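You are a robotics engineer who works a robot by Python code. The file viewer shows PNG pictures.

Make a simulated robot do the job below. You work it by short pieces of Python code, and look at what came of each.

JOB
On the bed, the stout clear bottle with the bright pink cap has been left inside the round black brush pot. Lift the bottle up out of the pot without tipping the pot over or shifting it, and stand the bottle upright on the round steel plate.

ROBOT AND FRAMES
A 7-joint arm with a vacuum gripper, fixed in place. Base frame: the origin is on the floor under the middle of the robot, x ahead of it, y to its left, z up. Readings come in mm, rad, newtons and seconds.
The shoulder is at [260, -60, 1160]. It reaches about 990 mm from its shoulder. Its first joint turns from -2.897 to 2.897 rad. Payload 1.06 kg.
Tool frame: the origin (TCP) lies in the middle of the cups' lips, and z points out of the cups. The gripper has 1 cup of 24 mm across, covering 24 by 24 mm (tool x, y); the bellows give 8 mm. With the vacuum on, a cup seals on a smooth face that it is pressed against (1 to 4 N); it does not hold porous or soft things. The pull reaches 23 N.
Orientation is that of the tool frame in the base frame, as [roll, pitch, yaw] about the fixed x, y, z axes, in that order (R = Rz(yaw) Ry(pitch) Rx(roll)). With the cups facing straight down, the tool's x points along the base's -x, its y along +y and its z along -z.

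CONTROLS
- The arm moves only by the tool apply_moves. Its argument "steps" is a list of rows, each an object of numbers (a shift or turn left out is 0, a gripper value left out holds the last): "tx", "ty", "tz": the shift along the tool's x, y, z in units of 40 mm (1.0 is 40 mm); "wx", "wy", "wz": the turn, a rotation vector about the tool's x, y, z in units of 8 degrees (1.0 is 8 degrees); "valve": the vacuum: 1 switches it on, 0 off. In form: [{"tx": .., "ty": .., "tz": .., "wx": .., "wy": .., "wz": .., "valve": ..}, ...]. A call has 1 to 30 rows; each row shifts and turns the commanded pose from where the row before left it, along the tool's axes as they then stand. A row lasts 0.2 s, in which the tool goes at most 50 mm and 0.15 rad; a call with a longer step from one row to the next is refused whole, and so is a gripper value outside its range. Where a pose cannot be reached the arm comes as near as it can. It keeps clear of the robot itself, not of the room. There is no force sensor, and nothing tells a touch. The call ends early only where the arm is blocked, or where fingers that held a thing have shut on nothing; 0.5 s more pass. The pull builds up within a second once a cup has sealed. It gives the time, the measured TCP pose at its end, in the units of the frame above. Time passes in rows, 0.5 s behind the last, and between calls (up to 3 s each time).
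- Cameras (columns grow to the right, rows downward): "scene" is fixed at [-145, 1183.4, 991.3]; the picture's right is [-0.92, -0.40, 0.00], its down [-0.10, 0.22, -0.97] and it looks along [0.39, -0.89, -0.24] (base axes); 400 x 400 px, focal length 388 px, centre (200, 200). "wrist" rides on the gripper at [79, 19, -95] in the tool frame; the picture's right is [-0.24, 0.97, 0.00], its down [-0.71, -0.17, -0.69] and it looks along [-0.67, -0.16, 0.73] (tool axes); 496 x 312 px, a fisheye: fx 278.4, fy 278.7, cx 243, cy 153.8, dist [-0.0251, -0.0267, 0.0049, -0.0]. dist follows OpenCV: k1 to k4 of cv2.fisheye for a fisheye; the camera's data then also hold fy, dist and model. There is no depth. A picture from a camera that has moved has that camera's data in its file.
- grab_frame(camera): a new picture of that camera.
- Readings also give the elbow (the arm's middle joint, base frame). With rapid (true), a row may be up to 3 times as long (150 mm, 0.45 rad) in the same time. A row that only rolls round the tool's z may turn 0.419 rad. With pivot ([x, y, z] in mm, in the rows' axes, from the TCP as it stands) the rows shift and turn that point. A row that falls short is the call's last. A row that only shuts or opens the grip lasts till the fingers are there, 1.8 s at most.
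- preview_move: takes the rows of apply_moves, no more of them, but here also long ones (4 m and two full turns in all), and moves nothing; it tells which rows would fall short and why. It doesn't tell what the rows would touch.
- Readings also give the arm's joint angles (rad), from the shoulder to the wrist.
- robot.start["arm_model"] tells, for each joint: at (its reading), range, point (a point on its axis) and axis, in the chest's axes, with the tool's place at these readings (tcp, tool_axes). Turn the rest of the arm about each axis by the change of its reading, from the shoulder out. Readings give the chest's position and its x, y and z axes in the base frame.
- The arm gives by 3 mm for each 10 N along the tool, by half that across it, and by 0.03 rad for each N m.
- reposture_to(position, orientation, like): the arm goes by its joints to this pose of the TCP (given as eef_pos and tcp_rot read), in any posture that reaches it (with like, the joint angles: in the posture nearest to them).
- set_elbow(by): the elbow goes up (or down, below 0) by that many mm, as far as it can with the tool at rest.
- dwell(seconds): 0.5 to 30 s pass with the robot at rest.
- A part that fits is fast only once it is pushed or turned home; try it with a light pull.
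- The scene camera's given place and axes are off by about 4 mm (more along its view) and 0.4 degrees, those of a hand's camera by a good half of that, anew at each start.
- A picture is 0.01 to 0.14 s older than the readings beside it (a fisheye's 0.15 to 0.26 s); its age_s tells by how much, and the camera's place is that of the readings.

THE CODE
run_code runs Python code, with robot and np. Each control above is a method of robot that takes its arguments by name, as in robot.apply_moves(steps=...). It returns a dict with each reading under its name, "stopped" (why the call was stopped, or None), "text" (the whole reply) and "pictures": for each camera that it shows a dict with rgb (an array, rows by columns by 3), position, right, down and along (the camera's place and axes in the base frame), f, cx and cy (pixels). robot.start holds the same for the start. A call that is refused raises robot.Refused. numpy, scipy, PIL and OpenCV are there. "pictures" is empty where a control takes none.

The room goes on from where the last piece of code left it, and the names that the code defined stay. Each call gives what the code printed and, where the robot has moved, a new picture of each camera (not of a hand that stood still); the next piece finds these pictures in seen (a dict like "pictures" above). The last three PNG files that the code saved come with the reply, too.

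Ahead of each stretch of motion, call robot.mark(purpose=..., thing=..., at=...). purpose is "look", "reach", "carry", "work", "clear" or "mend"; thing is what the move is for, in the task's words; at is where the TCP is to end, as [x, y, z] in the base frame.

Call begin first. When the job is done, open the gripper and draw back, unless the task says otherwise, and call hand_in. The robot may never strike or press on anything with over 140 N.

Request:
begin()

```text
The code runs in /workdir/runs/start0.
clock: 0.0
eef_pos: [-123.1, 487.6, 968.5]
tcp_rot: [-3.14, -0.001, -3.14]
joint angles: [-2.344, 0.958, -0.105, 1.293, 0.11, 0.895, 2.213]
elbow: [11.2, 202.5, 1367.9]
chest position: [258.8, 1.5, 1159.8]
chest axes: [[1.0, 0.0, -0.0003], [0.0, 1.0, -0.0008], [0.0003, 0.0008, 1.0]]
at 0 s; pictures: scene, wrist
```

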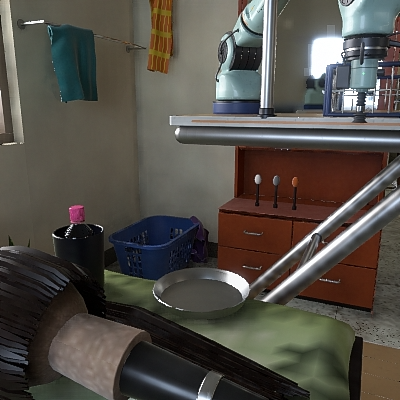

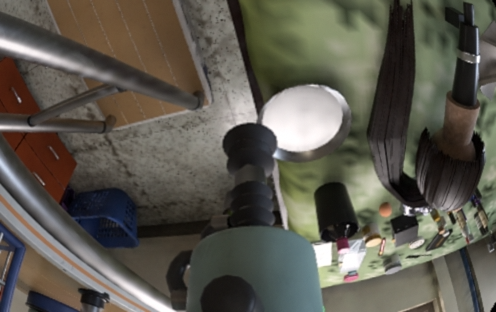

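```python
import cv2
from PIL import Image
s=robot.start
for k,v in s.items():
    if k!='pictures': print(k,v)
for c,p in s['pictures'].items():
    print(c,{k:v for k,v in p.items() if k!='rgb'})
Image.fromarray(s['pictures']['scene']['rgb']).resize((1200,1200),Image.LANCZOS).save('a.png')
Image.fromarray(s['pictures']['wrist']['rgb']).resize((1488,936),Image.LANCZOS).save('b.png')
```

```text
stopped None
text clock: 0.0
eef_pos: [-123.1, 487.6, 968.5]
tcp_rot: [-3.14, -0.001, -3.14]
joint angles: [-2.344, 0.958, -0.105, 1.293, 0.11, 0.895, 2.213]
elbow: [11.2, 202.5, 1367.9]
chest position: [258.8, 1.5, 1159.8]
chest axes: [[1.0, 0.0, -0.0003], [0.0, 1.0, -0.0008], [0.0003, 0.0008, 1.0]]
clock 0.0
eef_pos [-123.1, 487.6, 968.5]
tcp_rot [-3.14, -0.001, -3.14]
joint angles [-2.344, 0.958, -0.105, 1.293, 0.11, 0.895, 2.213]
elbow [11.2, 202.5, 1367.9]
chest position [258.8, 1.5, 1159.8]
chest axes [[1.0, 0.0, -0.0003], [0.0, 1.0, -0.0008], [0.0003, 0.0008, 1.0]]
arm_model {'at': [-2.34345, 0.95819, -0.10437, 1.29329, 0.11048, 0.89553, 2.21308], 'range': [[-2.86234, 2.86234], [-1.46608, 2.05949], [-2.56563, 2.56563], [0.03491, 2.56563], [-2.86234, 2.86234], [-2.00713, 2.00713], [-3.00197, 3.00197]], 'point': [[-0.3, -60.8, -149.6], [-0.4, -60.9, 0.4], [-71.2, 11.7, 71.7], [-249.4, 200.2, 206.0], [-322.5, 290.5, 163.4], [-384.8, 487.1, 7.7], [-384.8, 487.1, -62.3]], 'axis': [[0.0003, 0.0008, -1.0], [-0.7161, -0.698, -0.0008], [-0.5713, 0.5854, 0.5753], [-0.754, -0.6513, -0.086], [-0.4684, 0.6248, -0.6247], [-0.8002, -0.5998, 0.0001], [-0.0004, 0.0004, -1.0]], 'slides': [False, False, False, False, False, False, False], 'tcp': [-384.9, 487.2, -190.3], 'tool_axes': [[-1.0, -0.001, 0.0004], [-0.001, 1.0, 0.0004], [-0.0004, 0.0004, -1.0]]}
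scene {'position': array([-145. , 1183.4,  991.3]), 'right': array([-0.9155, -0.4023,  0.    ]), 'down': array([-0.0957,  0.2179, -0.9713]), 'along': array([ 0.3907, -0.8892, -0.238 ]), 'f': 388.5, 'cx': 200.0, 'cy': 200.0, 'age_s': 0.073}
wrist {'position': array([-204.1,  506.5, 1063.5]), 'right': array([ 0.2347,  0.9721, -0.001 ]), 'down': array([ 0.7089, -0.1704,  0.6844]), 'along': array([ 0.6651, -0.1613, -0.7291]), 'f': 278.4, 'cx': 243.0, 'cy': 153.8, 'fy': 278.7, 'dist': array([-0.0251, -0.0267,  0.0049, -0.    ]), 'model': 'fisheye', 'age_s': 0.189}
at 0 s; pictures: a.png, b.png
```

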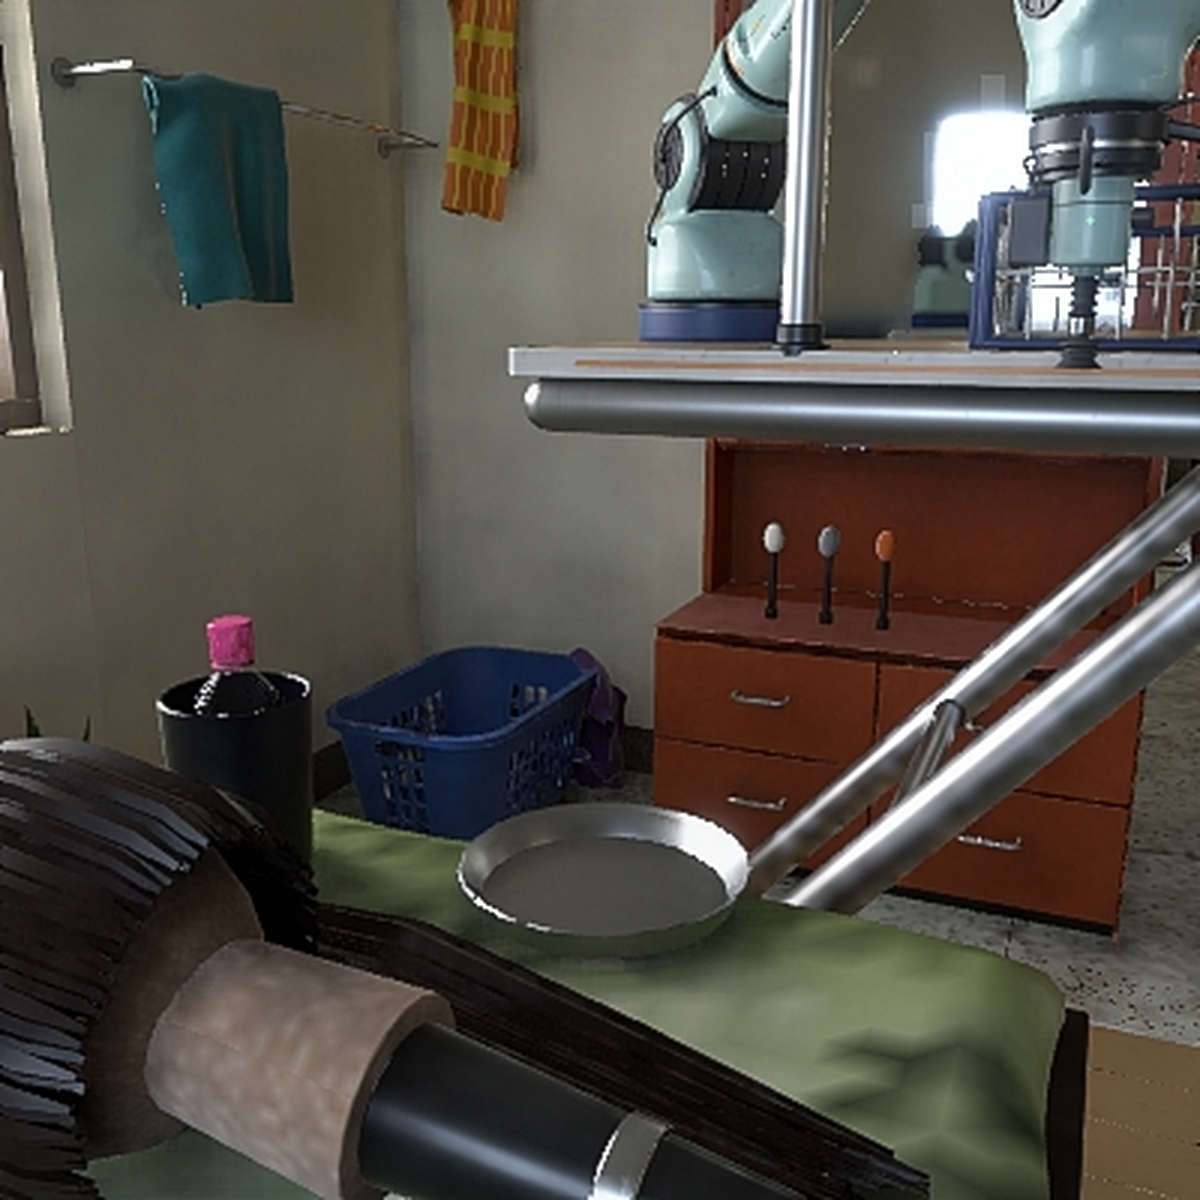

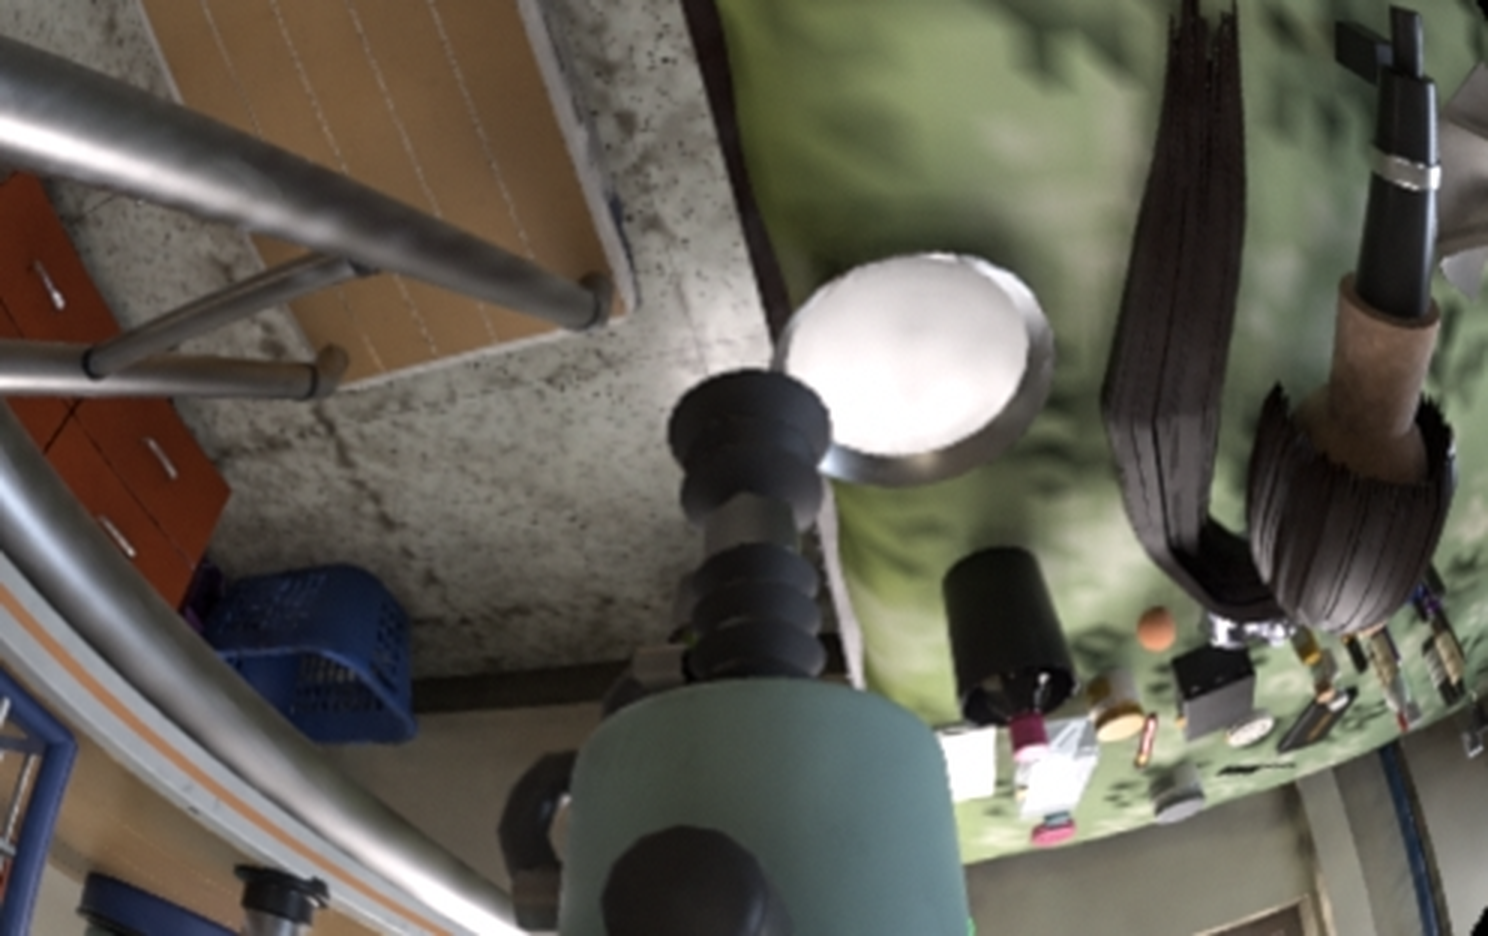

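```python
from scipy.spatial.transform import Rotation as Rot
def ray(p,u,v):
    if p.get('model')=='fisheye':
        x=(u-p['cx'])/p['f']; y=(v-p['cy'])/p['fy']
        td=np.hypot(x,y); th=td; k=p['dist']
        for i in range(30):
            f=th*(1+k[0]*th**2+k[1]*th**4+k[2]*th**6+k[3]*th**8)-td
            th-=f/(1+3*k[0]*th**2+5*k[1]*th**4+7*k[2]*th**6)
        d=np.array([x/td*np.sin(th),y/td*np.sin(th),np.cos(th)])
    else:
        d=np.array([(u-p['cx'])/p['f'],(v-p['cy'])/p['f'],1])
    w=d[0]*p['right']+d[1]*p['down']+d[2]*p['along']
    return np.array(p['position'],float),w/np.linalg.norm(w)
def proj(p,X):
    X=np.atleast_2d(X)-p['position']
    x=X@p['right'];y=X@p['down'];z=X@p['along']
    if p.get('model')=='fisheye':
        r=np.hypot(x,y);th=np.arctan2(r,z);k=p['dist']
        td=th*(1+k[0]*th**2+k[1]*th**4+k[2]*th**6+k[3]*th**8)
        return np.c_[p['cx']+p['f']*td*x/r,p['cy']+p['fy']*td*y/r]
    return np.c_[p['cx']+p['f']*x/z,p['cy']+p['f']*y/z]
def tri(rays):
    A=np.zeros((3,3));b=np.zeros(3)
    for o,d in rays:
        M=np.eye(3)-np.outer(d,d);A+=M;b+=M@o
    X=np.linalg.solve(A,b)
    return X,[np.linalg.norm(np.cross(X-o,d)) for o,d in rays]
def crop(p,x0,y0,x1,y1,k,name,gamma=1):
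    im=p['rgb'][y0:y1,x0:x1]
    im=(255*(im/255.)**gamma).astype(np.uint8)
    Image.fromarray(im).resize(((x1-x0)*k,(y1-y0)*k),Image.BICUBIC).save(name)
S0=s['pictures']['scene'];W0=s['pictures']['wrist']
print('cap',tri([ray(S0,76.5,207.5),ray(W0,343.3,249.5)]))
print('plate',tri([ray(S0,201,289),ray(W0,304,122.5)]))
print('post',tri([ray(S0,266.5,115),ray(W0,94,294)]))
crop(S0,40,190,130,300,10,'a.png',.7)
crop(W0,295,170,385,270,10,'b.png',.7)
crop(S0,140,255,260,330,10,'c.png')
```

```text
cap (array([381.37398076, 597.86037323, 793.81606441]), [np.float64(1.2173623434575562), np.float64(1.2173623434576781)])
plate (array([131.19892382, 546.39140686, 640.97629876]), [np.float64(1.9929321677132585), np.float64(1.9929321677133292)])
post (array([103.08260524, 207.34696122, 968.30409787]), [np.float64(1.8633247776361466), np.float64(1.863324777636333)])
at 0 s; pictures: a.png, b.png, c.png
```

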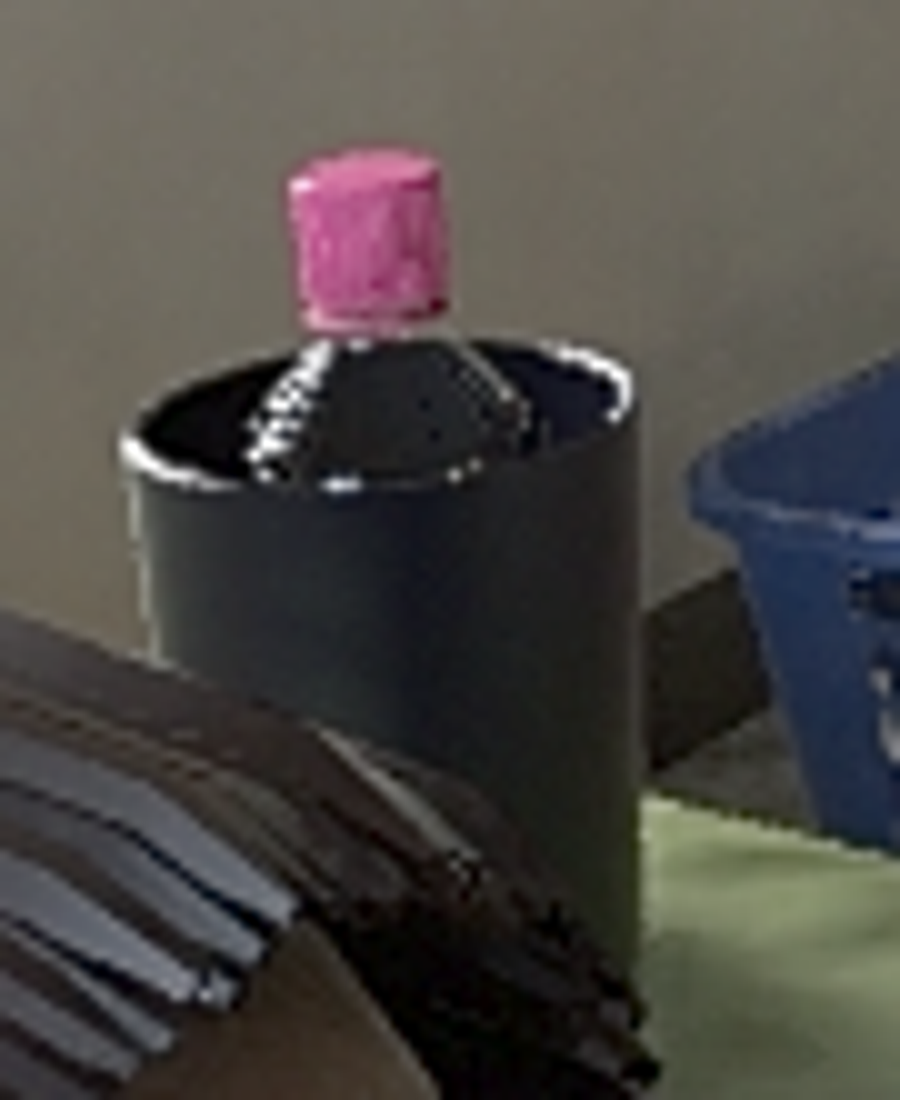

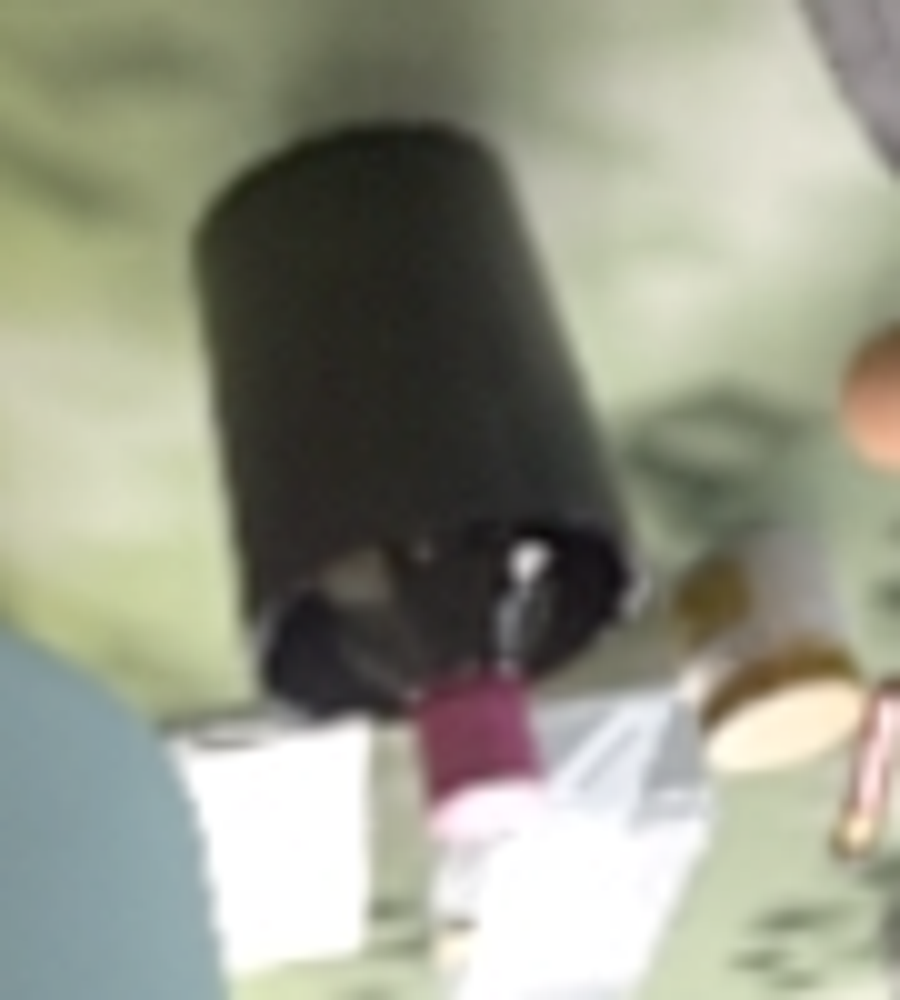

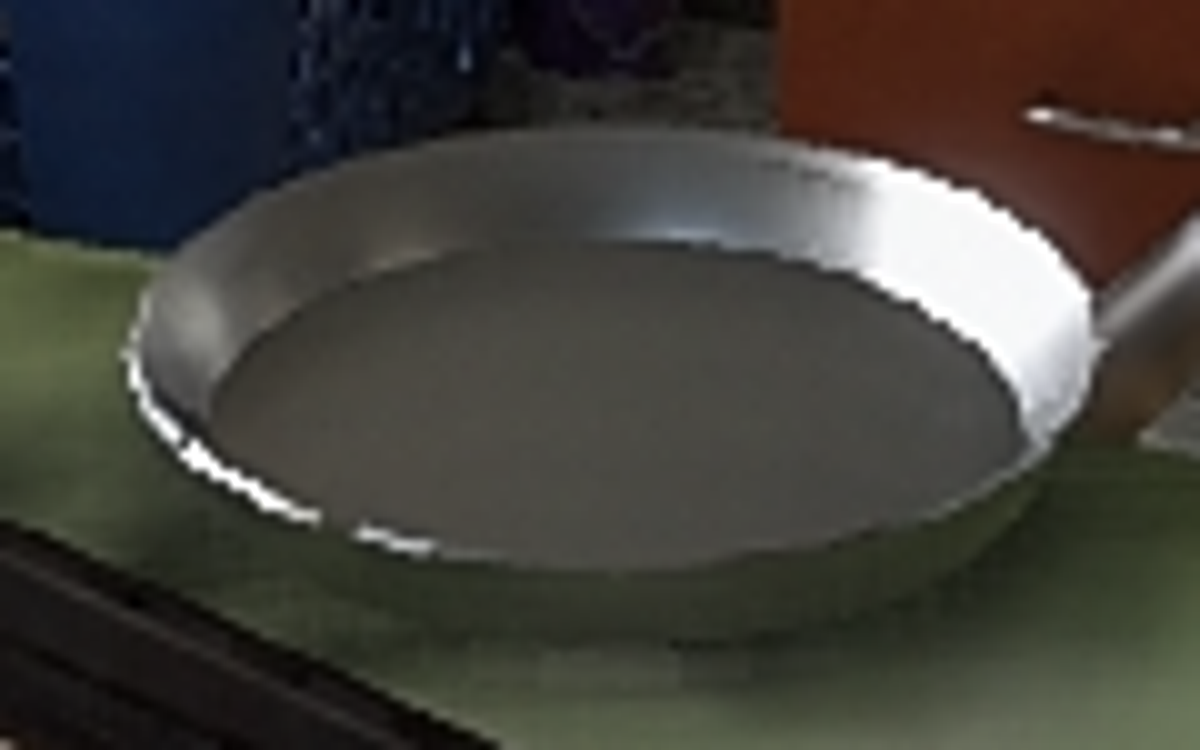

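```python
crop(S0,200,0,400,150,7,'a.png',.8)
crop(W0,0,200,200,312,7,'b.png',.7)
for v in (115,100,50,0):
    o,d=ray(S0,266.5+(115-v)*4/115,v)
    t=(207-o[1])/d[1]; print(v,o+t*d)
print([m for m in dir(robot) if not m.startswith('_')])
```

```text
115 [102.49487779 207.         966.55443553]
100 [ 102.68350331  207.         1002.85955696]
50 [ 103.28890078  207.         1119.38158536]
0 [ 103.86066416  207.         1229.42999515]
['Refused', 'start']
at 0 s; pictures: a.png, b.png
```

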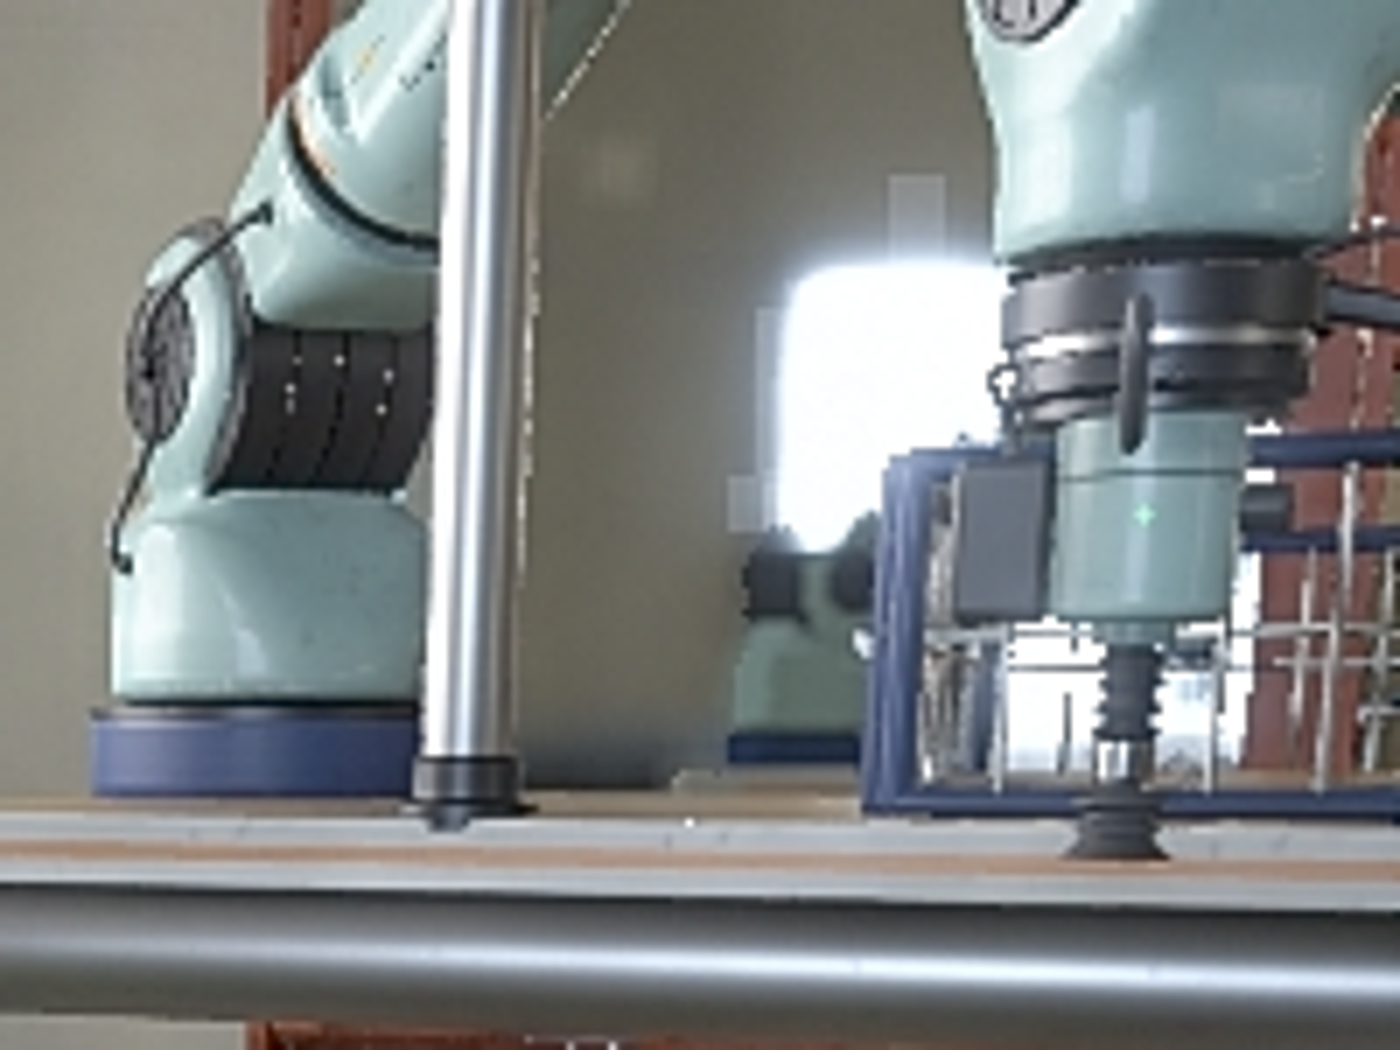

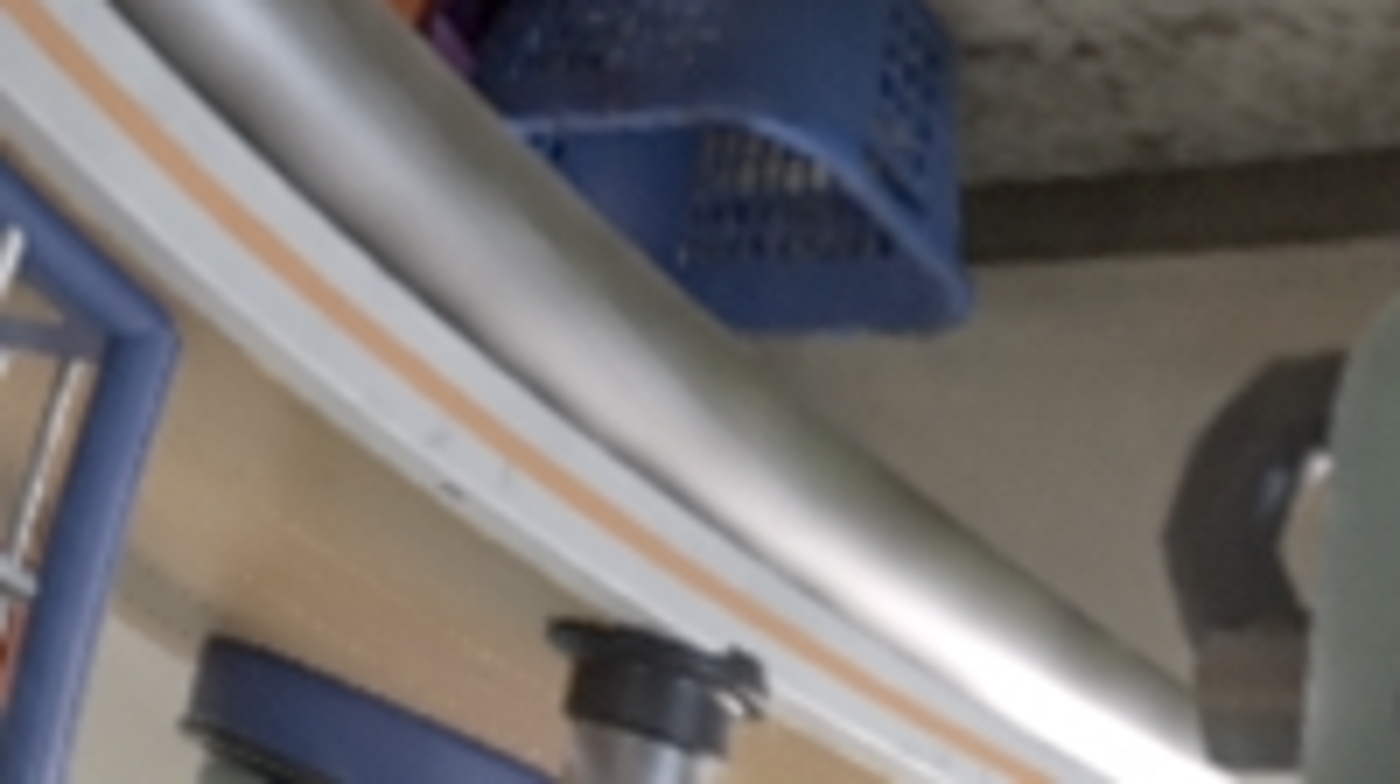

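```python
def Rm(rpy): return Rot.from_euler('xyz',rpy).as_matrix()
def rows_from(poses,p0,R0,valve=None):
    rows=[];p=np.array(p0,float);R=R0
    for q,Q in poses:
        d=R.T@(np.array(q)-p)/40; w=Rot.from_matrix(R.T@Q).as_rotvec()/np.radians(8)
        r=dict(tx=float(d[0]),ty=float(d[1]),tz=float(d[2]),wx=float(w[0]),wy=float(w[1]),wz=float(w[2]))
        if valve is not None: r['valve']=valve
        rows.append(r);p=np.array(q,float);R=Q
    return rows
P0=np.array(s['eef_pos']);R0=Rm(s['tcp_rot'])
Rdown=np.diag([-1.,1,-1])
T=np.array([381,598,880.])
poses=[(P0+(T-P0)*t,R0) for t in np.linspace(0,1,16)[1:]]
r=robot.preview_move(steps=rows_from(poses,P0,R0))
print(r)
```

```text
{'stopped': None, 'text': "would fall short: row 9, 10, 11, 12, 13, 14, 15 (row 9: the arm would meet the robot's body; short by 12.0 mm and 0.0 rad; another posture of the arm reaches the last pose)", 'would fall short': "row 9, 10, 11, 12, 13, 14, 15 (row 9: the arm would meet the robot's body; short by 12.0 mm and 0.0 rad; another posture of the arm reaches the last pose)", 'pictures': {}}
at 0 s; pictures: scene, wrist
```

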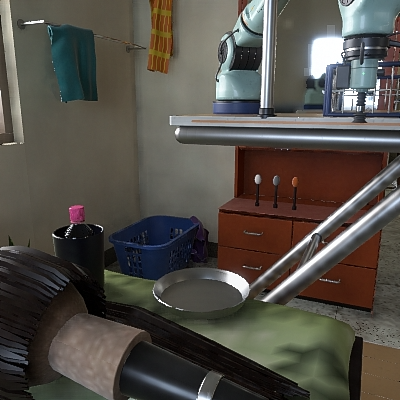

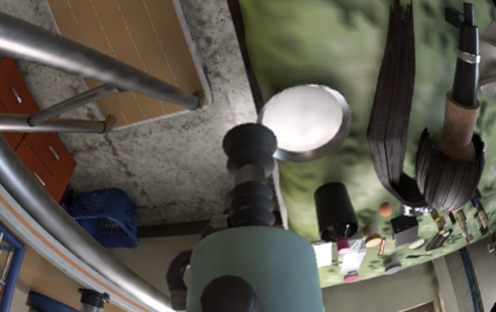

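```python
am=s['arm_model'];CP=np.array(s['chest position']);CA=np.array(s['chest axes']).T
def fk(q,allp=False):
    R=np.eye(3);t=np.zeros(3);pts=[]
    for i in range(7):
        a=np.array(am['axis'][i]);a=a/np.linalg.norm(a);c=np.array(am['point'][i])
        pts.append(CP+CA@(R@c+t))
        Ri=Rot.from_rotvec(a*(q[i]-am['at'][i])).as_matrix()
        t=R@(c-Ri@c)+t;R=R@Ri
    p=CP+CA@(R@np.array(am['tcp'])+t);Q=CA@R@np.array(am['tool_axes']).T
    return (p,Q,pts) if allp else (p,Q)
print(fk(s['joint angles'],True))
for h in (50,100,200,300,400,500):
    poses=[(P0+(T-P0)*t+np.array([0,0,h*np.sin(np.pi*t)]),R0) for t in np.linspace(0,1,26)[1:]]
    r=robot.preview_move(steps=rows_from(poses,P0,R0))
    print(h,r['text'])
```

```text
(array([-126.31278067,  488.79825661,  969.52050416]), array([[-9.99999132e-01, -1.59210697e-03, -6.70989258e-04],
       [-1.59283340e-03,  9.99999168e-01,  9.63137714e-04],
       [ 6.69855328e-04,  9.63805606e-04, -9.99999836e-01]]), [array([ 258.45512,  -59.41968, 1010.24873]), array([ 258.40010901,  -59.39971025, 1160.24884   ]), array([ 187.59100549,   13.20869806, 1231.53127099]), array([   9.36418236,  201.71612482, 1365.78532942]), array([ -63.76576118,  291.99695939, 1323.19605708]), array([-126.15911024,  488.58676991, 1167.52045436]), array([-126.17806515,  488.6262039 , 1097.52044248])])
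50 would fall short: row 15, 16, 17, 18, 19, 20, 21, 22, 23, 24, 25 (row 15: the arm would meet the robot's body; short by 11.0 mm and 0.0 rad; another posture of the arm reaches the last pose)
100 would fall short: row 15, 16, 17, 18, 19, 20, 21, 22, 23, 24, 25 (row 15: the arm would meet the robot's body; short by 11.0 mm and 0.0 rad; another posture of the arm reaches the last pose)
200 would fall short: row 15, 16, 17, 18, 19, 20, 21, 22, 23, 24, 25 (row 15: the arm would meet the robot's body; short by 12.0 mm and 0.0 rad; another posture of the arm reaches the last pose)
300 would fall short: row 14, 15, 16, 17, 18, 19, 20, 21, 22, 23, 24, 25 (row 14: the arm would meet the robot's body; short by 18.0 mm and 0.0 rad; another posture of the arm reaches the last pose)
400 would fall short: row 10, 11, 12, 13, 14, 15, 16, 17, 18, 19, 20, 21, 22, 23, 24, 25 (row 10: the arm would meet the robot's body; short by 7.0 mm and 0.0 rad; another posture of the arm reaches the last pose)
500 would fall short: row 8, 9, 10, 11, 12, 13, 14, 15, 16, 17, 18, 19, 20, 21, 22, 23, 24, 25 (row 8: the arm would meet the robot's body; short by 30.0 mm and 0.0 rad; another posture of the arm reaches the last pose)
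at 0 s; pictures: scene, wrist
```

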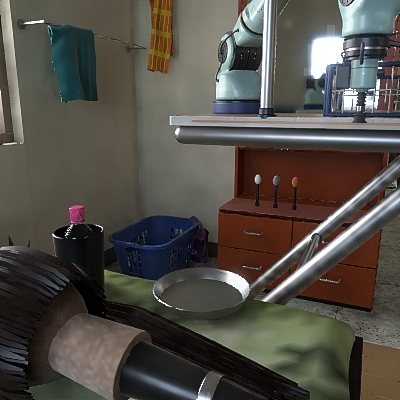

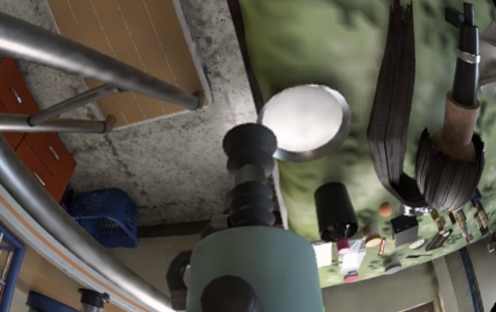

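```python
from scipy.interpolate import CubicSpline
X,e=tri([ray(S0,328,114),ray(W0,21,247)]);print('basket corner',X,e)
o,d=ray(S0,330,64);print('basket top',o+d*(X[1]-o[1])/d[1])
def spline(pts,n,ease=(2,3)):
    pts=np.array(pts,float);u=np.r_[0,np.cumsum(np.linalg.norm(np.diff(pts,axis=0),axis=1))]
    cs=CubicSpline(u,pts,bc_type='natural');uu=np.linspace(0,u[-1],2000);c=cs(uu)
    L=np.r_[0,np.cumsum(np.linalg.norm(np.diff(c,axis=0),axis=1))]
    w=np.ones(n)
    for i in range(ease[0]): w[i]=(i+1)/(ease[0]+1)
    for i in range(ease[1]): w[-1-i]=min(w[-1-i],(i+1)/(ease[1]+1))
    l=np.cumsum(w)/w.sum()*L[-1]
    return cs(np.interp(l,L,uu)),L[-1],L[-1]/w.sum()
mast=np.array([103,207.])
for z in (1120,1160,1200,1240):
    pts=[P0,(-75,320,z-75),(-5,145,z-5),(90,82,z),(175,105,z),(240,195,z-20),(305,390,z-120),(355,535,950)]
    c,L,st=spline(pts,30,(1,2))
    r=robot.preview_move(steps=rows_from([(p,R0) for p in c],P0,R0))
    print(z,L,st,np.linalg.norm(c[:,:2]-mast,axis=1).min(),r['text'])
```

```text
basket corner [-42.48204149 204.39257438 972.90374384] [np.float64(3.1039940236223402), np.float64(3.10399402362222)]
basket top [ -40.11637715  204.39257438 1082.08827861]
1120 1105.7846703315834 38.799462116897665 121.86718501816259 would fall short: row 9, 10, 11, 12, 13, 14, 19, 26, 28, 29, 30 (row 9: the arm would meet the robot's body; short by 39.0 mm and 0.0 rad; another posture of the arm reaches the last pose)
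1160 1142.2592136138944 40.0792706531191 121.82171710178869 every row is in reach
1200 1191.6489363264977 41.81224337987712 121.82905471425258 every row is in reach
1240 1250.0670813753025 43.86200285527377 121.90488483350946 every row is in reach
at 0 s; pictures: scene, wrist
```

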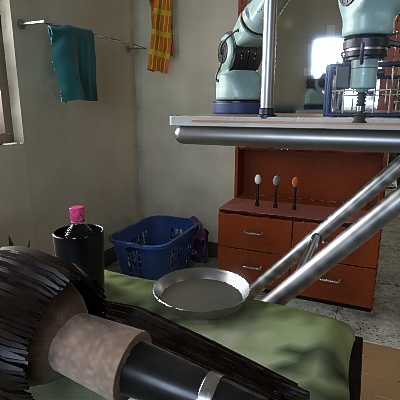

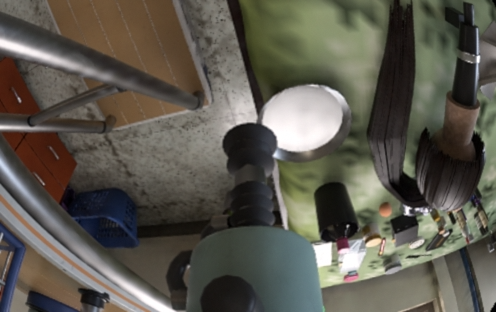

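```python
z=1190
pts=[P0,(-75,320,z-80),(-5,145,z-5),(90,80,z),(175,103,z),(242,195,z-25),(308,390,z-135),(362,560,890)]
c,L,st=spline(pts,30,(1,2));print(L,st)
print(robot.preview_move(steps=rows_from([(p,Rdown) for p in c],P0,R0))['text'])
c2,_,_=spline(pts,18,(0,0))
rest=[(381,598,830),(381,598,790),(381,598,970),(300,580,970),(220,565,940),(160,552,890),(131,546,840),(131,546,780),(131,546,900)]
print(robot.preview_move(steps=rows_from([(p,Rdown) for p in list(c2)+rest],P0,R0))['text'])
def wcam(p):
    w=dict(W0);w['position']=W0['position']-P0+np.array(p);return w
print(proj(wcam(c[-1]),[[381,598,795],[381,598,620],[131,546,630]]))
print(np.round(c))
```

```text
1235.0406343319917 43.33475909936813
every row is in reach
every row is in reach
[[ 298.51290135   71.67803204]
 [ 275.30409581   14.86353552]
 [ 186.80174265 -135.51669901]]
[[-118.  472.  983.]
 [-109.  441. 1012.]
 [-100.  410. 1040.]
 [ -90.  378. 1068.]
 [ -81.  344. 1093.]
 [ -72.  309. 1117.]
 [ -63.  272. 1138.]
 [ -51.  235. 1157.]
 [ -36.  197. 1171.]
 [ -16.  160. 1182.]
 [  11.  127. 1187.]
 [  43.   98. 1189.]
 [  83.   81. 1190.]
 [ 126.   82. 1191.]
 [ 166.   97. 1191.]
 [ 199.  125. 1186.]
 [ 224.  159. 1177.]
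 [ 242.  196. 1165.]
 [ 258.  233. 1149.]
 [ 272.  271. 1132.]
 [ 284.  307. 1112.]
 [ 294.  343. 1089.]
 [ 304.  377. 1065.]
 [ 314.  410. 1039.]
 [ 324.  442. 1011.]
 [ 333.  472.  982.]
 [ 343.  502.  952.]
 [ 352.  531.  921.]
 [ 359.  550.  900.]
 [ 362.  560.  890.]]
at 0 s; pictures: scene, wrist
```

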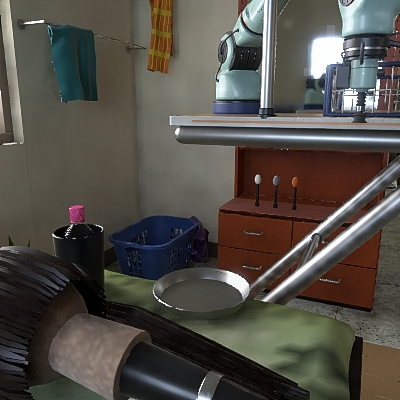

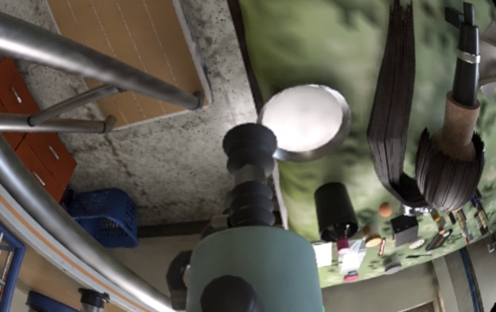

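```python
robot.mark(purpose="reach",thing="clear bottle with the bright pink cap",at=[362,560,890])
r=robot.apply_moves(steps=rows_from([(p,Rdown) for p in c],P0,R0,valve=0))
print(r['text']);cur=r;cmd=c[-1].copy()
```

```text
clock: 7.2
eef_pos: [362.4, 560.7, 890.4]
tcp_rot: [-3.14, -0.001, -3.14]
joint angles: [-1.381, 0.976, 0.204, 1.548, -0.279, 0.648, 1.721]
elbow: [323.2, 299.4, 1360.0]
joints allow a turn about the tool's z of: [1.92, -5.411]
chest position: [259.3, 1.8, 1159.7]
chest axes: [[1.0, 0.0, -0.0008], [0.0, 1.0, -0.001], [0.0008, 0.001, 1.0]]
at 7 s; pictures: scene, wrist
```

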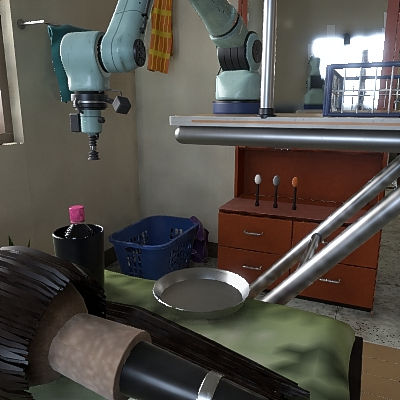

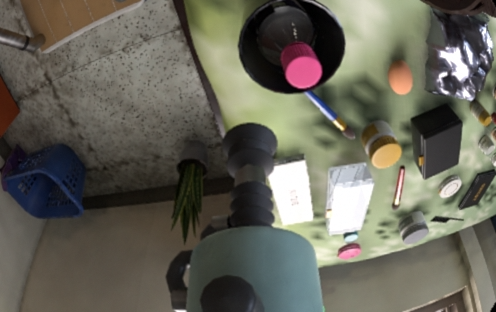

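```python
S1=seen['scene'];W1=seen['wrist']
print({k:v for k,v in W1.items() if k!='rgb'})
crop(W1,230,0,360,110,9,'a.png',.7)
crop(S1,50,130,120,250,10,'b.png',.8)
crop(W1,210,110,290,180,12,'c.png',.7)
print(proj(S1,cur['eef_pos']),proj(S0,s['eef_pos']),proj(W1,cur['eef_pos']))
print(tri([ray(S1,76.1,206.6),ray(W1,303.5,72)]))
print(tri([ray(W0,343.3,250.5),ray(W1,303.5,72)]))
```

```text
{'position': array([282.4, 579. , 986.3]), 'right': array([ 0.2328,  0.9725, -0.0037]), 'down': array([ 0.7089, -0.1672,  0.6852]), 'along': array([ 0.6657, -0.1622, -0.7284]), 'f': 278.4, 'cx': 243.0, 'cy': 153.8, 'fy': 278.7, 'dist': array([-0.0251, -0.0267,  0.0049, -0.    ]), 'model': 'fisheye', 'age_s': 0.184}
[[ 92.85036755 156.82204934]] [[359.57284855 119.2129468 ]] [[245.60806631 140.68262385]]
(array([381.67810468, 600.46552542, 795.92663372]), [np.float64(1.989895829927667), np.float64(1.98989582992792)])
(array([383.38224174, 599.60414313, 796.7454866 ]), [np.float64(1.8907687238369337), np.float64(1.8907687238368027)])
at 7 s; pictures: a.png, b.png, c.png
```

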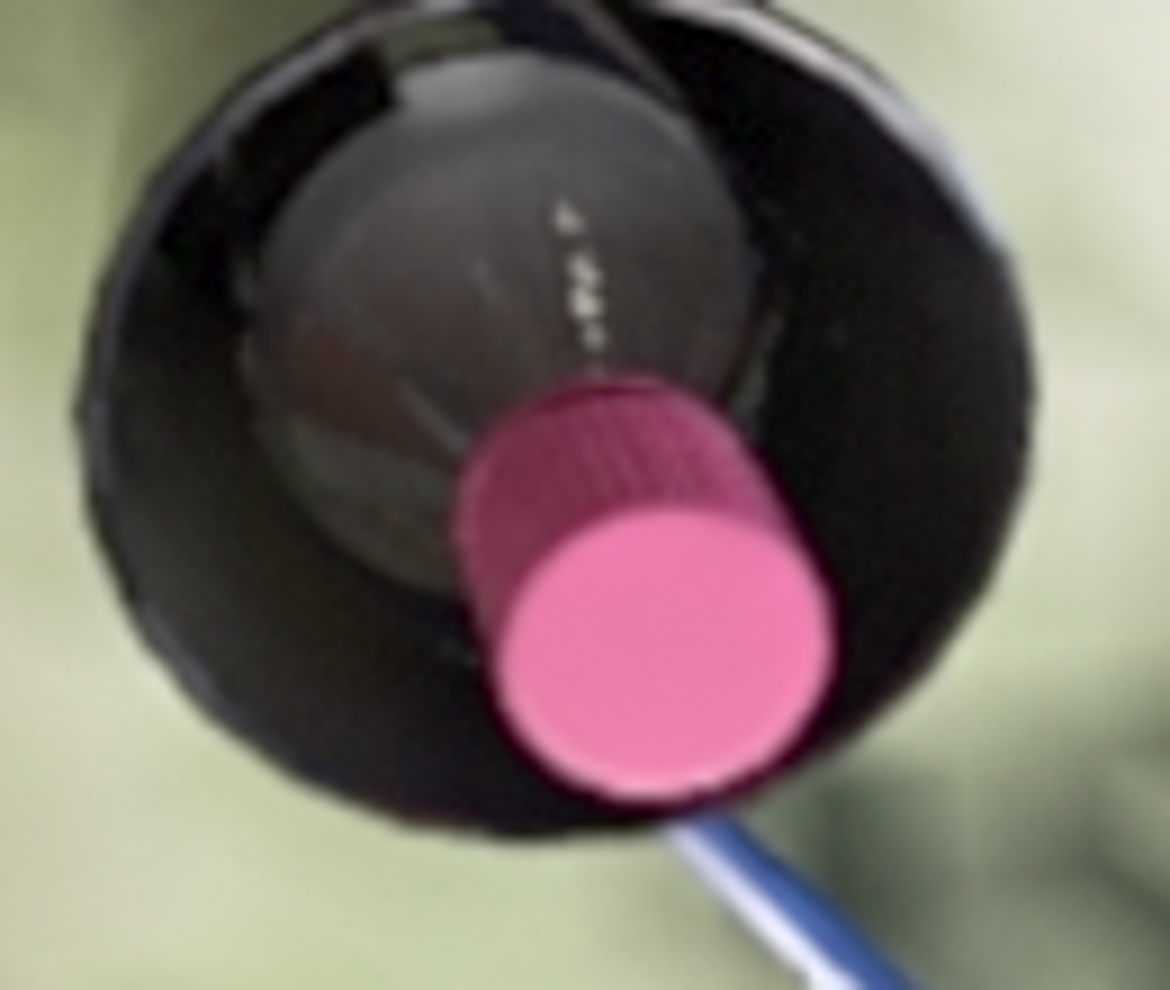

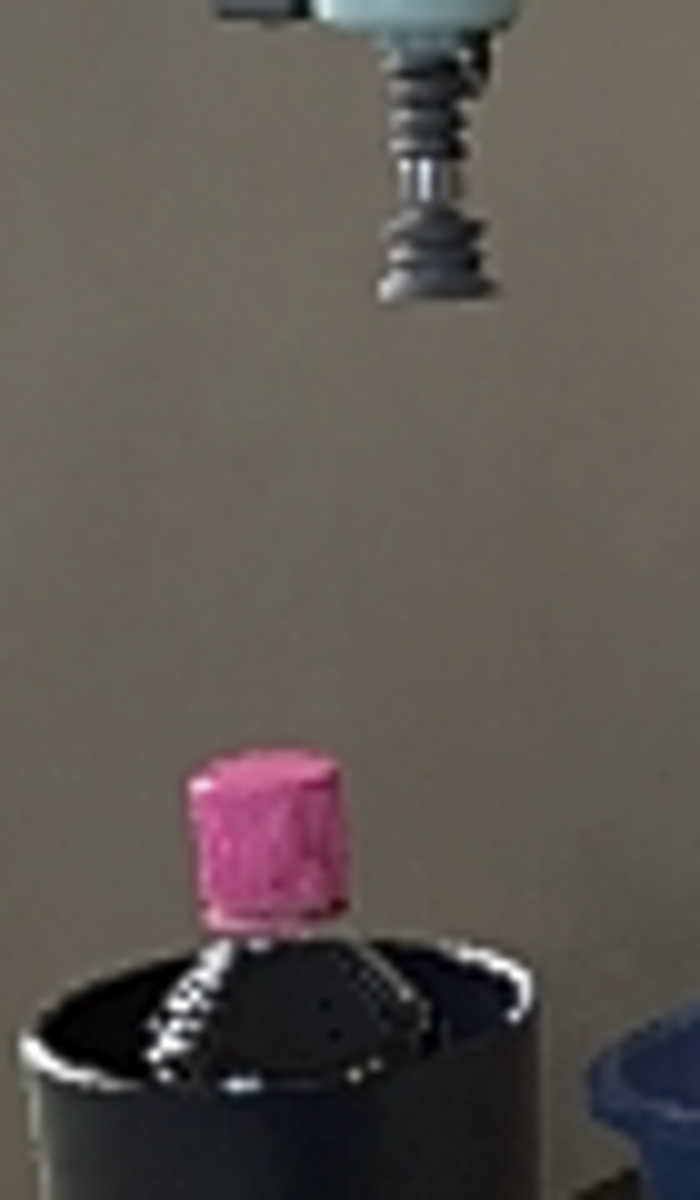

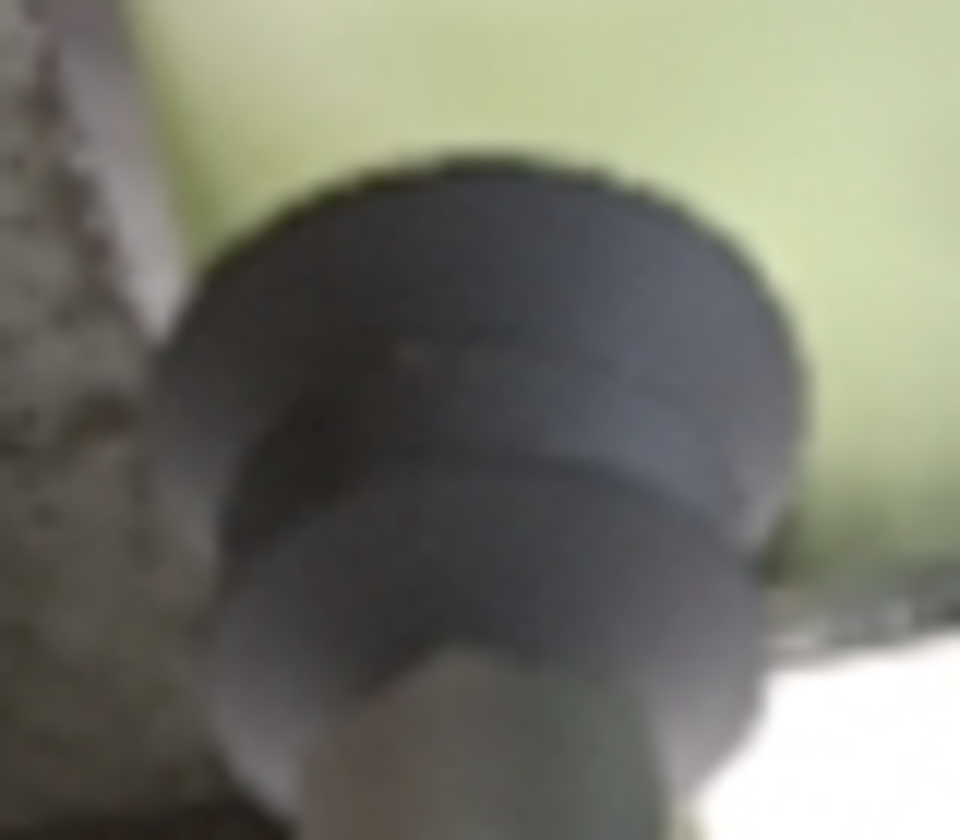

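```python
from scipy.optimize import least_squares
from scipy.ndimage import map_coordinates, gaussian_filter1d
def radial(img,c,r0,r1,angs,sign):
    out=[]
    for a in angs:
        rr=np.arange(r0,r1,.1);x=c[0]+rr*np.cos(a);y=c[1]+rr*np.sin(a)
        v=map_coordinates(img,[y,x],order=3,mode='nearest');g=sign*gaussian_filter1d(v,4,order=1)
        i=np.argmax(g);out.append((x[i],y[i]))
    return np.array(out)
capE1=radial(W1['rgb'][...,0].astype(float)+W1['rgb'][...,1],(303.4,72.3),13,22,np.linspace(0,2*np.pi,36,endpoint=False),-1)
cupE=radial(W1['rgb'].astype(float).sum(2),(249,144),17,31,np.radians(np.linspace(-172,15,24)),1)
print(cv2.fitEllipse(capE1.astype(np.float32)))
def adj(p,e):
    q=dict(p);R=Rot.from_rotvec(np.radians(e[3:6])).as_matrix()
    q['position']=p['position']+e[:3]
    for k in('right','down','along'):q[k]=R@p[k]
    return q
def onz(p,uv,z):
    out=[]
    for u,v in uv:
        o,d=ray(p,u,v);out.append(o+d*(z-o[2])/d[2])
    return np.array(out)
def circres(p,uv,C,r):
    X=onz(p,uv,C[2]);return (np.linalg.norm(X[:,:2]-C[:2],axis=1)-r)*p['f']/np.linalg.norm(C-p['position'])
P1=np.array(cur['eef_pos'])
plS=np.array([(128,360),(165,265),(300,175),(450,137),(620,125),(800,138),(950,180),(1060,255),(1098,330),(1050,440),(900,525),(750,560),(600,572),(420,552),(280,515),(180,455)])/10+[139.5,254.5]
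plF=np.array([(212,410),(260,340),(350,287),(470,252),(620,240),(760,252),(870,283),(960,330),(1020,410)])/10+[139.5,254.5]
crop(W0,245,70,365,175,10,'a.png')
crop(S0,340,90,380,130,20,'b.png')
def res(x):
    ew,es,C,r=x[:6],x[6:12],x[12:15],x[15]
    w0,w1,sc=adj(W0,ew),adj(W1,ew),adj(S0,es)
    R=[ew[:3]/2,ew[3:]/.25,es[:3]/4,es[3:]/.4]
    R+=[circres(w1,capE1,C,r)/.7,circres(w1,cupE,P1,x[16])/.7,[(x[16]-12)/.2]]
    R+=[(proj(sc,C)[0]-[76.1,206.5])/.4,(proj(w0,C)[0]-[343.3,250.5])/.7,(proj(sc,P1)[0]-[93.3,158.4])/.4,(proj(sc,P0)[0]-[359.2,121.7])/.5]
    return np.concatenate(R)
x0=np.r_[np.zeros(12),381,599,796,15,12]
o=least_squares(res,x0);print(np.round(o.x,2),o.cost);print(np.round(np.sqrt(np.diag(np.linalg.inv(o.jac.T@o.jac))),2));print(np.round(o.fun[-8:],1))
```

```text
((303.4361267089844, 71.98204803466797), (31.35681915283203, 36.84276580810547), 74.6693344116211)
[-1.4300e+00 -1.9000e+00 -1.4300e+00  3.0000e-02 -1.7000e-01  2.6000e-01
 -6.4000e-01  1.5900e+00  2.0200e+00 -1.6000e-01  2.0000e-02  4.0000e-02
  3.8113e+02  5.9987e+02  7.9831e+02  1.3830e+01  1.2090e+01] 20.553065393670682
[0.91 0.45 1.21 0.23 0.17 0.15 2.85 2.18 3.02 0.25 0.12 0.23 0.77 0.52
 1.14 0.14 0.15]
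[-0.3 -0.   1.   0.2  0.2  0.1  0.1 -0.2]
at 7 s; pictures: a.png, b.png
```

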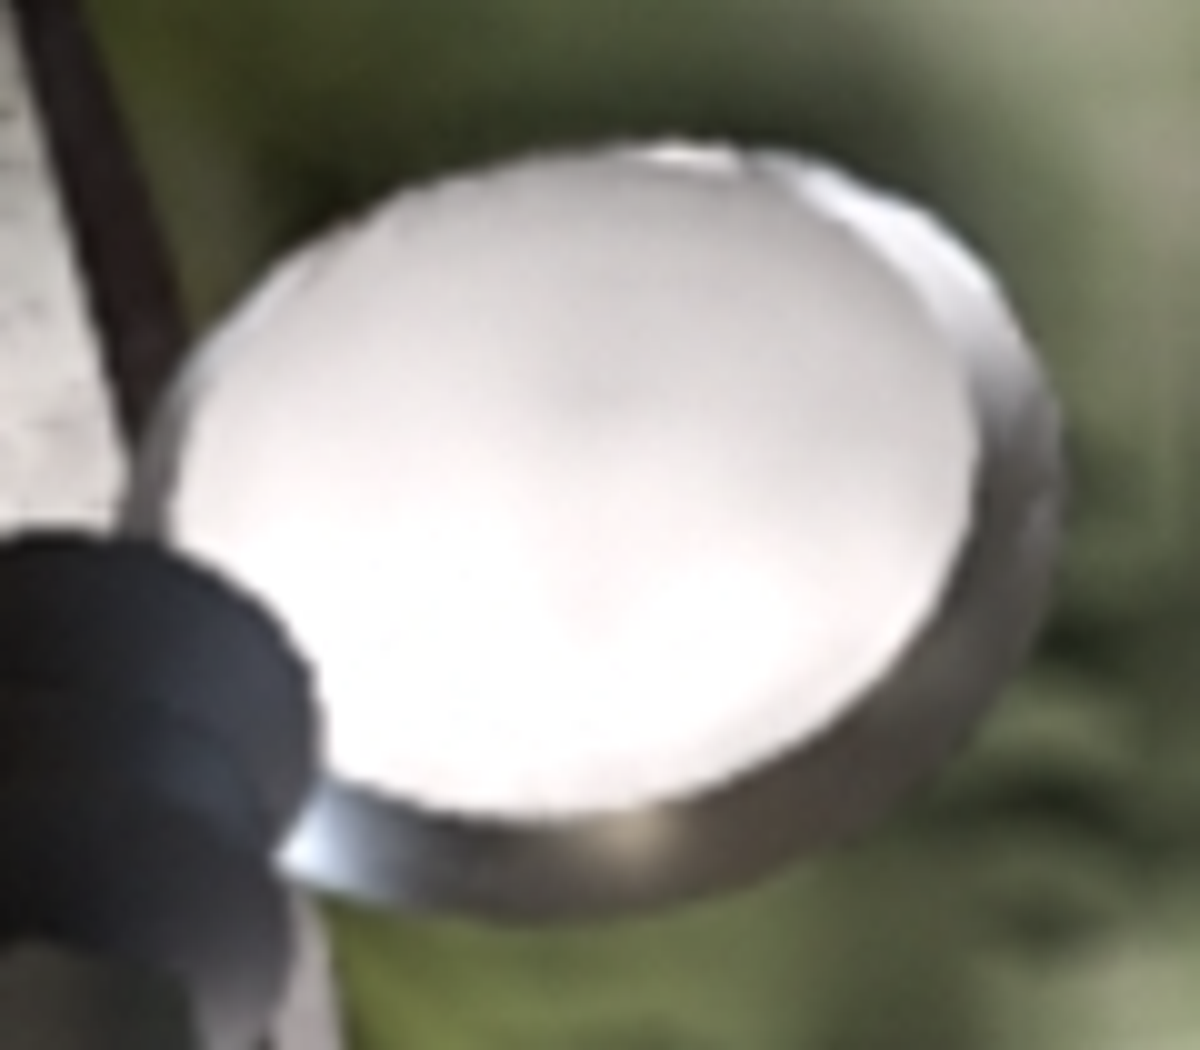

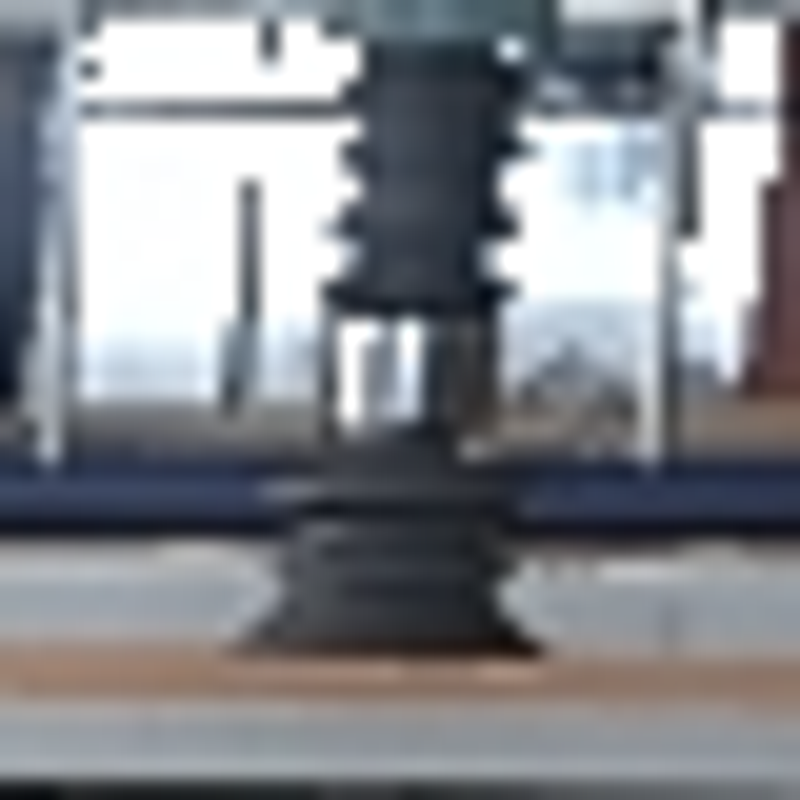

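```python
np.set_printoptions(suppress=True,precision=2)
tgt=np.array([381.1,599.9,820])
c,L,st=spline([P1,(374,585,855),tgt],5,(1,2));print(L,st)
robot.mark(purpose="reach",thing="clear bottle with the bright pink cap",at=tgt.tolist())
r=robot.apply_moves(steps=rows_from([(p,Rdown) for p in c],P1,Rdown,valve=0))
print(r['text']);cur=r
```

```text
83.26511521770963 23.79003291934561
clock: 8.5
eef_pos: [379.7, 598.8, 820.6]
tcp_rot: [-3.139, -0.001, -3.14]
joint angles: [-1.356, 1.18, 0.23, 1.319, -0.34, 0.684, 1.712]
elbow: [336.9, 331.1, 1282.1]
joints allow a turn about the tool's z of: [1.92, -5.236]
chest position: [261.9, 0.7, 1159.2]
chest axes: [[1.0, 0.0, -0.0008], [0.0, 1.0, -0.0012], [0.0008, 0.0012, 1.0]]
at 9 s; pictures: scene, wrist
```

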